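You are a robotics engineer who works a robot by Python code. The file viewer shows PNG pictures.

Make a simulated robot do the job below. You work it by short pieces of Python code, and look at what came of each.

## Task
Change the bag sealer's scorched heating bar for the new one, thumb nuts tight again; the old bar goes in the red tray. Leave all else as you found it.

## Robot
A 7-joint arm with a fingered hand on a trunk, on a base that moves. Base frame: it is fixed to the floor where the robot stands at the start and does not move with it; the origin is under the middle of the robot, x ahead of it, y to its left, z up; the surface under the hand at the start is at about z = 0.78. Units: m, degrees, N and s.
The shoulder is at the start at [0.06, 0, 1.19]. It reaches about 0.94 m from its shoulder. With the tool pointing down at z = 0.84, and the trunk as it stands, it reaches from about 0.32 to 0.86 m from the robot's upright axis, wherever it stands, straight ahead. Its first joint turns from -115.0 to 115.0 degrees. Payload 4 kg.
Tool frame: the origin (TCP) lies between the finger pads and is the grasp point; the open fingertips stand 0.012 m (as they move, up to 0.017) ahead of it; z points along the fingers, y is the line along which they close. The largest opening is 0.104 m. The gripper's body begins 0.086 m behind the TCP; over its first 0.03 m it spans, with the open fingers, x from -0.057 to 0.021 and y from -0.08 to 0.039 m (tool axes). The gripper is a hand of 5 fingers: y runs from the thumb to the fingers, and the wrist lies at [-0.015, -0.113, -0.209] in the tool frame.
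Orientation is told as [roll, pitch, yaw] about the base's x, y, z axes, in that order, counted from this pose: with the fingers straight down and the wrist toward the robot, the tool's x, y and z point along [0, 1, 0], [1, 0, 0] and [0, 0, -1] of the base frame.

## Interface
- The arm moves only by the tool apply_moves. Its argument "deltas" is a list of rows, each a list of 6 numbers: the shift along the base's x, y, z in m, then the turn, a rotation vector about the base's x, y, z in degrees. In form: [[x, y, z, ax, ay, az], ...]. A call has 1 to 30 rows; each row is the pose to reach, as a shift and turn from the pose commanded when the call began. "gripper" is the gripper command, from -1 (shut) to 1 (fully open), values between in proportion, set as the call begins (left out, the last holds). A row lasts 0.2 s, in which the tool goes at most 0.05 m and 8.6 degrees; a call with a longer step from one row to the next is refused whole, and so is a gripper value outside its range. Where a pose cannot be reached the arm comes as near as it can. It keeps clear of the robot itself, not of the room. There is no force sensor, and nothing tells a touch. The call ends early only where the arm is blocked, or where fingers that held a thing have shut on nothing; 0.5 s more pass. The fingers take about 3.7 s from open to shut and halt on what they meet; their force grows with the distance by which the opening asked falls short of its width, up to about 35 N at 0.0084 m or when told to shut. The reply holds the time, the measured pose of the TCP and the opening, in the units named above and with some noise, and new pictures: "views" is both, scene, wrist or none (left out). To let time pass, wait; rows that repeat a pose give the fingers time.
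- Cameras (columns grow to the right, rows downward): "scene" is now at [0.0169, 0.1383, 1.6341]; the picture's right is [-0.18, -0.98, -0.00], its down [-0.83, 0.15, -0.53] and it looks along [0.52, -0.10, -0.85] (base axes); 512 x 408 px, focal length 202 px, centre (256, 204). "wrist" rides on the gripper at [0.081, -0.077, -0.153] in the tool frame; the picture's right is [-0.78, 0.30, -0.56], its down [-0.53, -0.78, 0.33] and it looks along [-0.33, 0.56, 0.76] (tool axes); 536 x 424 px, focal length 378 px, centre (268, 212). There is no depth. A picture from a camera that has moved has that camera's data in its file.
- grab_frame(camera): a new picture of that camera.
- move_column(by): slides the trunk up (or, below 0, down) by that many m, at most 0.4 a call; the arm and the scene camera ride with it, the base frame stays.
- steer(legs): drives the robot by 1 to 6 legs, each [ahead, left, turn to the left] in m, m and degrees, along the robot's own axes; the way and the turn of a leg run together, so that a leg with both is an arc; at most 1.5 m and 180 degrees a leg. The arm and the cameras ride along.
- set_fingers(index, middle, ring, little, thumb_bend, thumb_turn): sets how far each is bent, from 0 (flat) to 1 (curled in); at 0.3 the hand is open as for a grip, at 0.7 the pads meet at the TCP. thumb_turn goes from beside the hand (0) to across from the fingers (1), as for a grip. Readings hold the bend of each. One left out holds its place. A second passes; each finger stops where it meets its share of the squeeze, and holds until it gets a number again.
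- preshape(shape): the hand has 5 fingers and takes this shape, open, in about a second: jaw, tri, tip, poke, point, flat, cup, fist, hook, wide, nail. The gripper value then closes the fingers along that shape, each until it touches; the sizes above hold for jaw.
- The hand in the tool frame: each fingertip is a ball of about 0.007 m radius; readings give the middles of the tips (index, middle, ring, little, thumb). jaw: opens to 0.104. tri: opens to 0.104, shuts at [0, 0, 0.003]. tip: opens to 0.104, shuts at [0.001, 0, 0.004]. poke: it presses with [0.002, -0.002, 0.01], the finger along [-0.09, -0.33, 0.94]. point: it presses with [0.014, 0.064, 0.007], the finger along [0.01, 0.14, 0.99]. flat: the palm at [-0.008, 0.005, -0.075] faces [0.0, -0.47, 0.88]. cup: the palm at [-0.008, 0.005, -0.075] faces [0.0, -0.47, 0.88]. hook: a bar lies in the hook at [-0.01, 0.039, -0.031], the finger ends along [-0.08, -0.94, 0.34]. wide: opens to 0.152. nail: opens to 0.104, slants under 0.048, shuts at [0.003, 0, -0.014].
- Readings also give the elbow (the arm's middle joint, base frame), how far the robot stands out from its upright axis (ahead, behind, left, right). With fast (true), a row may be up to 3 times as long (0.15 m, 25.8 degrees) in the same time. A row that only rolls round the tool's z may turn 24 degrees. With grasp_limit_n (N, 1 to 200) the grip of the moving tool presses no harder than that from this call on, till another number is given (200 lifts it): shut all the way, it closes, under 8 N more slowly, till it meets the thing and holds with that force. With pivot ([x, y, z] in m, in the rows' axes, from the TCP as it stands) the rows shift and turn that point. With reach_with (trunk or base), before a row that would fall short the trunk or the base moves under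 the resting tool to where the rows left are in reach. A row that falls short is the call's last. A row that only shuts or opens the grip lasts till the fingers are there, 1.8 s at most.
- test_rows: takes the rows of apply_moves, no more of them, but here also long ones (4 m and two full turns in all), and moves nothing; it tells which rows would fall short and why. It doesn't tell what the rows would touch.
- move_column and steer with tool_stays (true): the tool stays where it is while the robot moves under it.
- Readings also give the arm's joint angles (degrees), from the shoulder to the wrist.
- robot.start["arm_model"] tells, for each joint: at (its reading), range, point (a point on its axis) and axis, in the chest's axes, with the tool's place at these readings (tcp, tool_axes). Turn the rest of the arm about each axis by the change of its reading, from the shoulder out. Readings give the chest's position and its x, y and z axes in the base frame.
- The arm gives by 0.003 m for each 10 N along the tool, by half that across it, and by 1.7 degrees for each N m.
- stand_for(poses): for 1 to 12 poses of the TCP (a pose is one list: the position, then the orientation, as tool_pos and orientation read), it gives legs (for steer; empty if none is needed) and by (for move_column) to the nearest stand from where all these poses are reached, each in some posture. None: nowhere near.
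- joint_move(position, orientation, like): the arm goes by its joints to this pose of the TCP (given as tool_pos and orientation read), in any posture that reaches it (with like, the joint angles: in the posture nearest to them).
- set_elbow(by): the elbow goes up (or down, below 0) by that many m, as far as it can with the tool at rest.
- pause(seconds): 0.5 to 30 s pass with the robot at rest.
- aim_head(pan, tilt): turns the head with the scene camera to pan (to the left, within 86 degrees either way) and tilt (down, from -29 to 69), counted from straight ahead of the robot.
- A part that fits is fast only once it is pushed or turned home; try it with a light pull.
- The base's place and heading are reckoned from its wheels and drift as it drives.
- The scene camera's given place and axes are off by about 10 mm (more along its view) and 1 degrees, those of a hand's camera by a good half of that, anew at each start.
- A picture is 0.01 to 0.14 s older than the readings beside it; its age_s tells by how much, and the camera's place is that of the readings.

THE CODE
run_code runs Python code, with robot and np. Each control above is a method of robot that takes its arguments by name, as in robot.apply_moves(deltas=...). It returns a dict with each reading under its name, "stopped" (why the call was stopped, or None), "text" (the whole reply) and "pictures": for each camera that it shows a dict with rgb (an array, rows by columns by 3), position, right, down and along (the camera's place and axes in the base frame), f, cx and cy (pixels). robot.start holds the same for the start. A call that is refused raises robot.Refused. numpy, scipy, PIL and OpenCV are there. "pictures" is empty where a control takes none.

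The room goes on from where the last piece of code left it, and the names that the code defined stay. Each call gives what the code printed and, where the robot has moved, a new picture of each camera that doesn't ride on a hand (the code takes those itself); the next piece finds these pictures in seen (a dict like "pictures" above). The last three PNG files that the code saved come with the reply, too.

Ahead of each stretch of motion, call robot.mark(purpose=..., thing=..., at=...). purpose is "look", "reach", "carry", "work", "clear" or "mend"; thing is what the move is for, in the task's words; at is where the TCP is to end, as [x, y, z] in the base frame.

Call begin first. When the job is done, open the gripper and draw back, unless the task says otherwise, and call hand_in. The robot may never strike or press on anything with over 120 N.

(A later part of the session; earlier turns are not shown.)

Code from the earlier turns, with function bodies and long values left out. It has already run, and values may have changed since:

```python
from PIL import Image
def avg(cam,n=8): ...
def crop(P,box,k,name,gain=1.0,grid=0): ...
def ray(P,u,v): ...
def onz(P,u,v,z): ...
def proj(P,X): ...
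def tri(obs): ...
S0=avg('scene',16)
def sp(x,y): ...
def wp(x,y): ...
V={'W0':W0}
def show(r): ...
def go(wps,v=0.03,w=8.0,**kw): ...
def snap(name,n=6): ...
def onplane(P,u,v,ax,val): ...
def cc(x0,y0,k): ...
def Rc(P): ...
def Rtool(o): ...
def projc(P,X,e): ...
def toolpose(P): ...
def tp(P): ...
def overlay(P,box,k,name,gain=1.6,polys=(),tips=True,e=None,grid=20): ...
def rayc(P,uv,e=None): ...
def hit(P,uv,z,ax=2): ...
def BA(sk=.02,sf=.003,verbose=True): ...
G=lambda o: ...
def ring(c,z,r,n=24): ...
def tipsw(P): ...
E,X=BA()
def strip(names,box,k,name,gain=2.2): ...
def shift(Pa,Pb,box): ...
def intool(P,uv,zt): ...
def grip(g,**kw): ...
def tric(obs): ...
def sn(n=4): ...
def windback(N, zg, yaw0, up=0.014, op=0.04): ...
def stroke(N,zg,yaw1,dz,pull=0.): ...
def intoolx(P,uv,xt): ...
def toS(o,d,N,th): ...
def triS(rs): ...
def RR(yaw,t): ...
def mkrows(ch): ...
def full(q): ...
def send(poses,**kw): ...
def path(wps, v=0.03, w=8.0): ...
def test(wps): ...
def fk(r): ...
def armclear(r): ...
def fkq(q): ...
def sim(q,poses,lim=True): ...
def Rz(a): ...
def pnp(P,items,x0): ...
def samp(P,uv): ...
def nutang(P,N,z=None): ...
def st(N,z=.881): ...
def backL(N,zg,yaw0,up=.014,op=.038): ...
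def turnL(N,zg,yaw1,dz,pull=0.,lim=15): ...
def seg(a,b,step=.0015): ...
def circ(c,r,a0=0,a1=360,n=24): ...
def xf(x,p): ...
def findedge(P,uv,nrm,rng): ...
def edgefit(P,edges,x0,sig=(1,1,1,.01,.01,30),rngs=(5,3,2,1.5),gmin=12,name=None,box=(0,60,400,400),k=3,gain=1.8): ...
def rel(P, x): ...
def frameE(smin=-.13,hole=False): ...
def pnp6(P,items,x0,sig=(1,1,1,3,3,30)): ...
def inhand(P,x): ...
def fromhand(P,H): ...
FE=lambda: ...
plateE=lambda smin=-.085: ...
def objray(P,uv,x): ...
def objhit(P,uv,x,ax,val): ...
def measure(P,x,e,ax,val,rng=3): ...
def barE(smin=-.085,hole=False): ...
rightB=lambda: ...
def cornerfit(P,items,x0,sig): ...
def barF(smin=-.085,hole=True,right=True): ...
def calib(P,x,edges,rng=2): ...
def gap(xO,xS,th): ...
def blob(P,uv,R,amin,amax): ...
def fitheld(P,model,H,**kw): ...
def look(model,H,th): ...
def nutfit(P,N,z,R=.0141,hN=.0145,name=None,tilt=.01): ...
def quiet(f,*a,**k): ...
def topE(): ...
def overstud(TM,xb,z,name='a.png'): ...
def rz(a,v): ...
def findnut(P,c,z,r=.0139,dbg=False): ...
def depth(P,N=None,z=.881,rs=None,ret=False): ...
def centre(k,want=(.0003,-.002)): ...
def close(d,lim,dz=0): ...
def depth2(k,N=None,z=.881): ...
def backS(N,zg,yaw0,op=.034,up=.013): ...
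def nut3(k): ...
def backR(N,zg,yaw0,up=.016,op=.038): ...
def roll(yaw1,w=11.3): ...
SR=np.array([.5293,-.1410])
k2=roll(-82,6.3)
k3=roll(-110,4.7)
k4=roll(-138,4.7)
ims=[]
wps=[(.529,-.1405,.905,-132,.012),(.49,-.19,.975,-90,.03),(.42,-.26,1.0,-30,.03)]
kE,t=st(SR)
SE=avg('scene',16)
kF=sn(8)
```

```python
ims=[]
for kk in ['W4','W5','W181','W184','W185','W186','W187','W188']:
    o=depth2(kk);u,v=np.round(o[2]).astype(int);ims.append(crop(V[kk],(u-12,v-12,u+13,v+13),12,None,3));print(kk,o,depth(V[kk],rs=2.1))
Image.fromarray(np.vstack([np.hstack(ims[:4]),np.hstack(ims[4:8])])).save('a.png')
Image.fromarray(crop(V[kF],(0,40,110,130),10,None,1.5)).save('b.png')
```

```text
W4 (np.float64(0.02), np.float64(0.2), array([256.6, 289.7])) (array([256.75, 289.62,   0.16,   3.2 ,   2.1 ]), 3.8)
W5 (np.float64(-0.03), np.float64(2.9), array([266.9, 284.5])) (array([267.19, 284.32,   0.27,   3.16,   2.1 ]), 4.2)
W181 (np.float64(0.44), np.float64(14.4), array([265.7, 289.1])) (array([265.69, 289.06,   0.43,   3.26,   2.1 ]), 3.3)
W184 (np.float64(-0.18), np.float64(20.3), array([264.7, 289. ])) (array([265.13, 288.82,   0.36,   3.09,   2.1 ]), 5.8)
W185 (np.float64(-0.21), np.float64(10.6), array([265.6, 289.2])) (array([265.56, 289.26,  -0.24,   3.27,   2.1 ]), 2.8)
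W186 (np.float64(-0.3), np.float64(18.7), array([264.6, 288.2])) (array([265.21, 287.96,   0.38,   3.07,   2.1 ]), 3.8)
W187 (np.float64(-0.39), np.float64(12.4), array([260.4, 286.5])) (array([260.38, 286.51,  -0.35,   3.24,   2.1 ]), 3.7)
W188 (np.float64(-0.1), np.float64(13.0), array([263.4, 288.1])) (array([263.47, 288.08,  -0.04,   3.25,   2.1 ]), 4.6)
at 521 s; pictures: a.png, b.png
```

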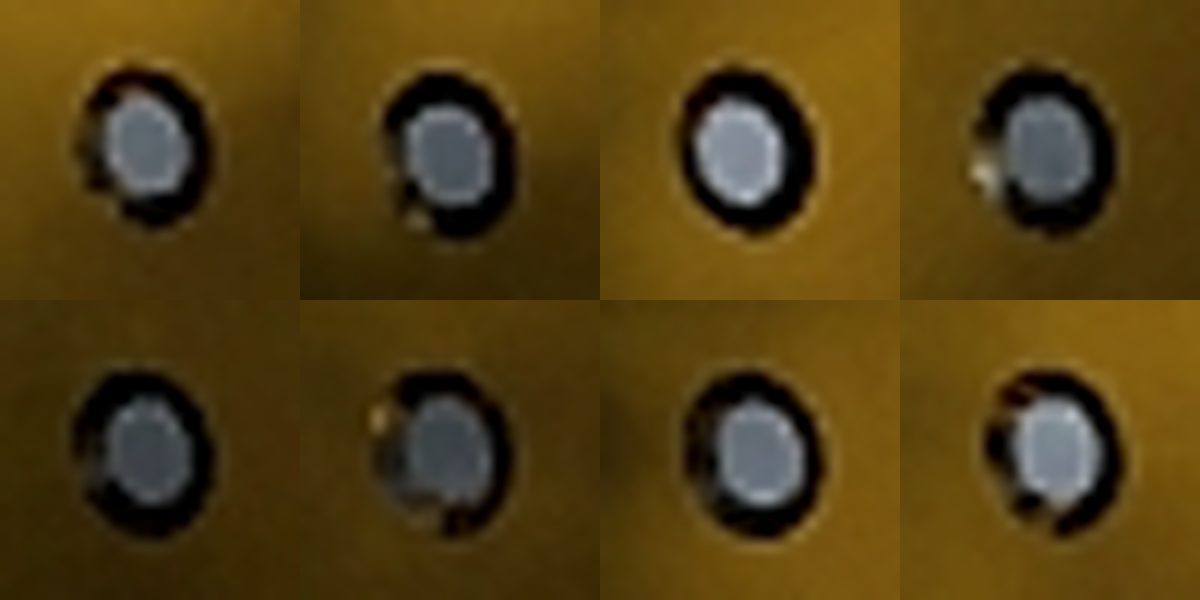

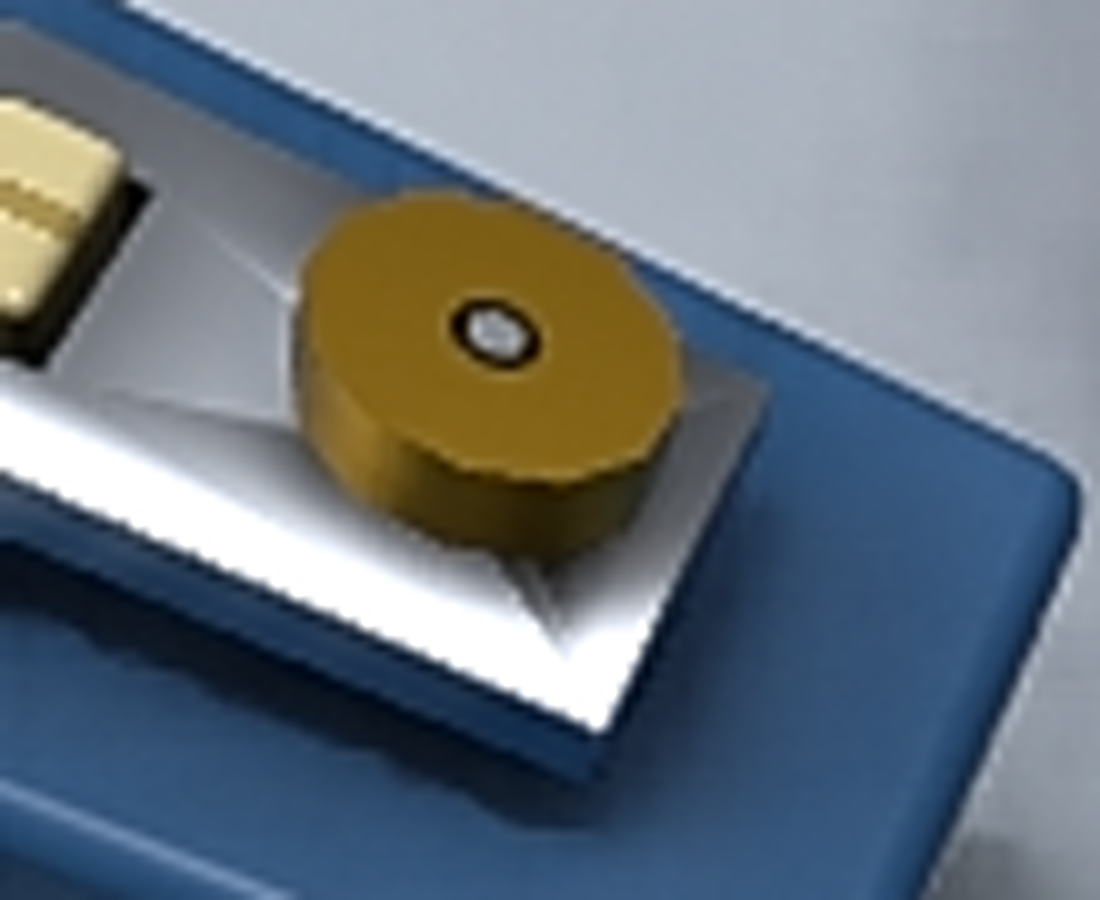

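```python
from scipy.ndimage import gaussian_filter
def polar(kk):
    P=V[kk];c=nut3(kk)[1][:3];A=np.radians(np.arange(0,360,1.));Rr=np.arange(.0052,.0116,.0002)
    pts=c+np.stack([Rr[:,None]*np.cos(A),Rr[:,None]*np.sin(A),0*Rr[:,None]*A],-1).reshape(-1,3)
    I=np.log(samp(P,projc(P,pts,E))[:,:2].sum(1)+2).reshape(len(Rr),-1)
    H=gaussian_filter(I,(1,1.5),mode=('nearest','wrap'))-gaussian_filter(I,(4,6),mode=('nearest','wrap'));H-=H.mean(1,keepdims=True)
    s_=1.5*np.median(abs(H));return np.clip(H,-2*s_,2*s_)
PP={kk:polar(kk) for kk in ['W181','W182','W183','W184','W185','W186','W187','W188','W143','W144','W150','W151']}
for a,b in [('W187','W188'),('W182','W183'),('W181','W182'),('W143','W144'),('W150','W151'),('W143','W150'),('W181','W188'),('W184','W185'),('W185','W186'),('W186','W187'),('W186','W188')]:
    c_=np.array([np.corrcoef(np.roll(PP[a],-s_,1).ravel(),PP[b].ravel())[0,1] for s_ in range(360)]);print(a,b,'cw',c_.argmax(),round(c_.max(),2),round(c_.std(),2))
Image.fromarray(np.clip(128+np.vstack([h/h.std()*45 for h in PP.values()]),0,255).astype(np.uint8)).resize((1080,1152)).save('a.png')
```

```text
W187 W188 cw 6 0.24 0.07
W182 W183 cw 12 0.19 0.08
W181 W182 cw 119 0.15 0.08
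W143 W144 cw 331 0.17 0.08
W150 W151 cw 341 0.39 0.12
W143 W150 cw 353 0.77 0.2
W181 W188 cw 359 0.35 0.09
W184 W185 cw 49 0.31 0.08
W185 W186 cw 27 0.22 0.06
W186 W187 cw 173 0.16 0.07
W186 W188 cw 104 0.16 0.06
at 521 s; pictures: a.png
```

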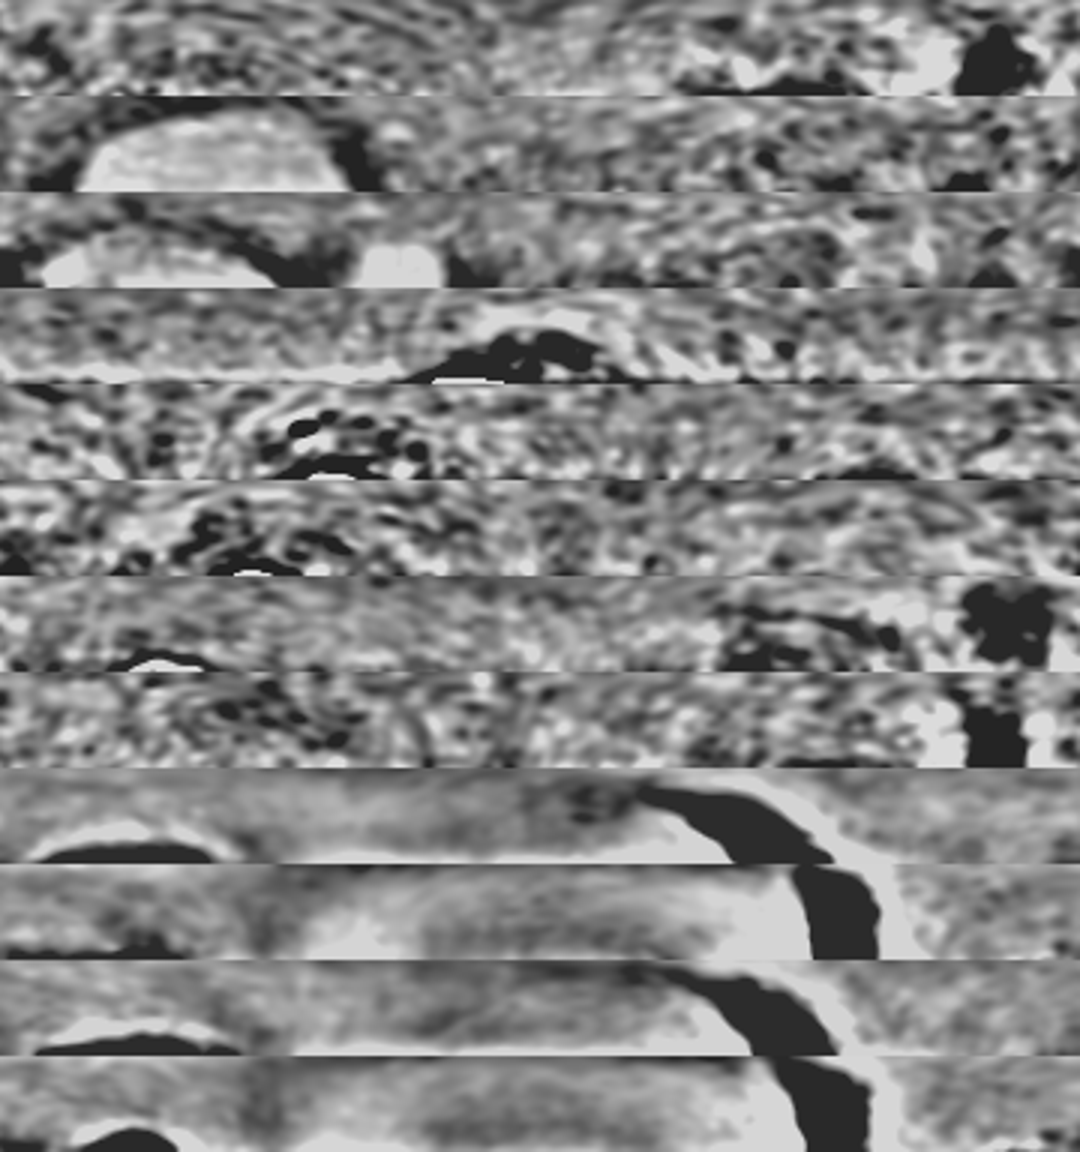

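Request:
hand_in()

```text
Handed in.
```

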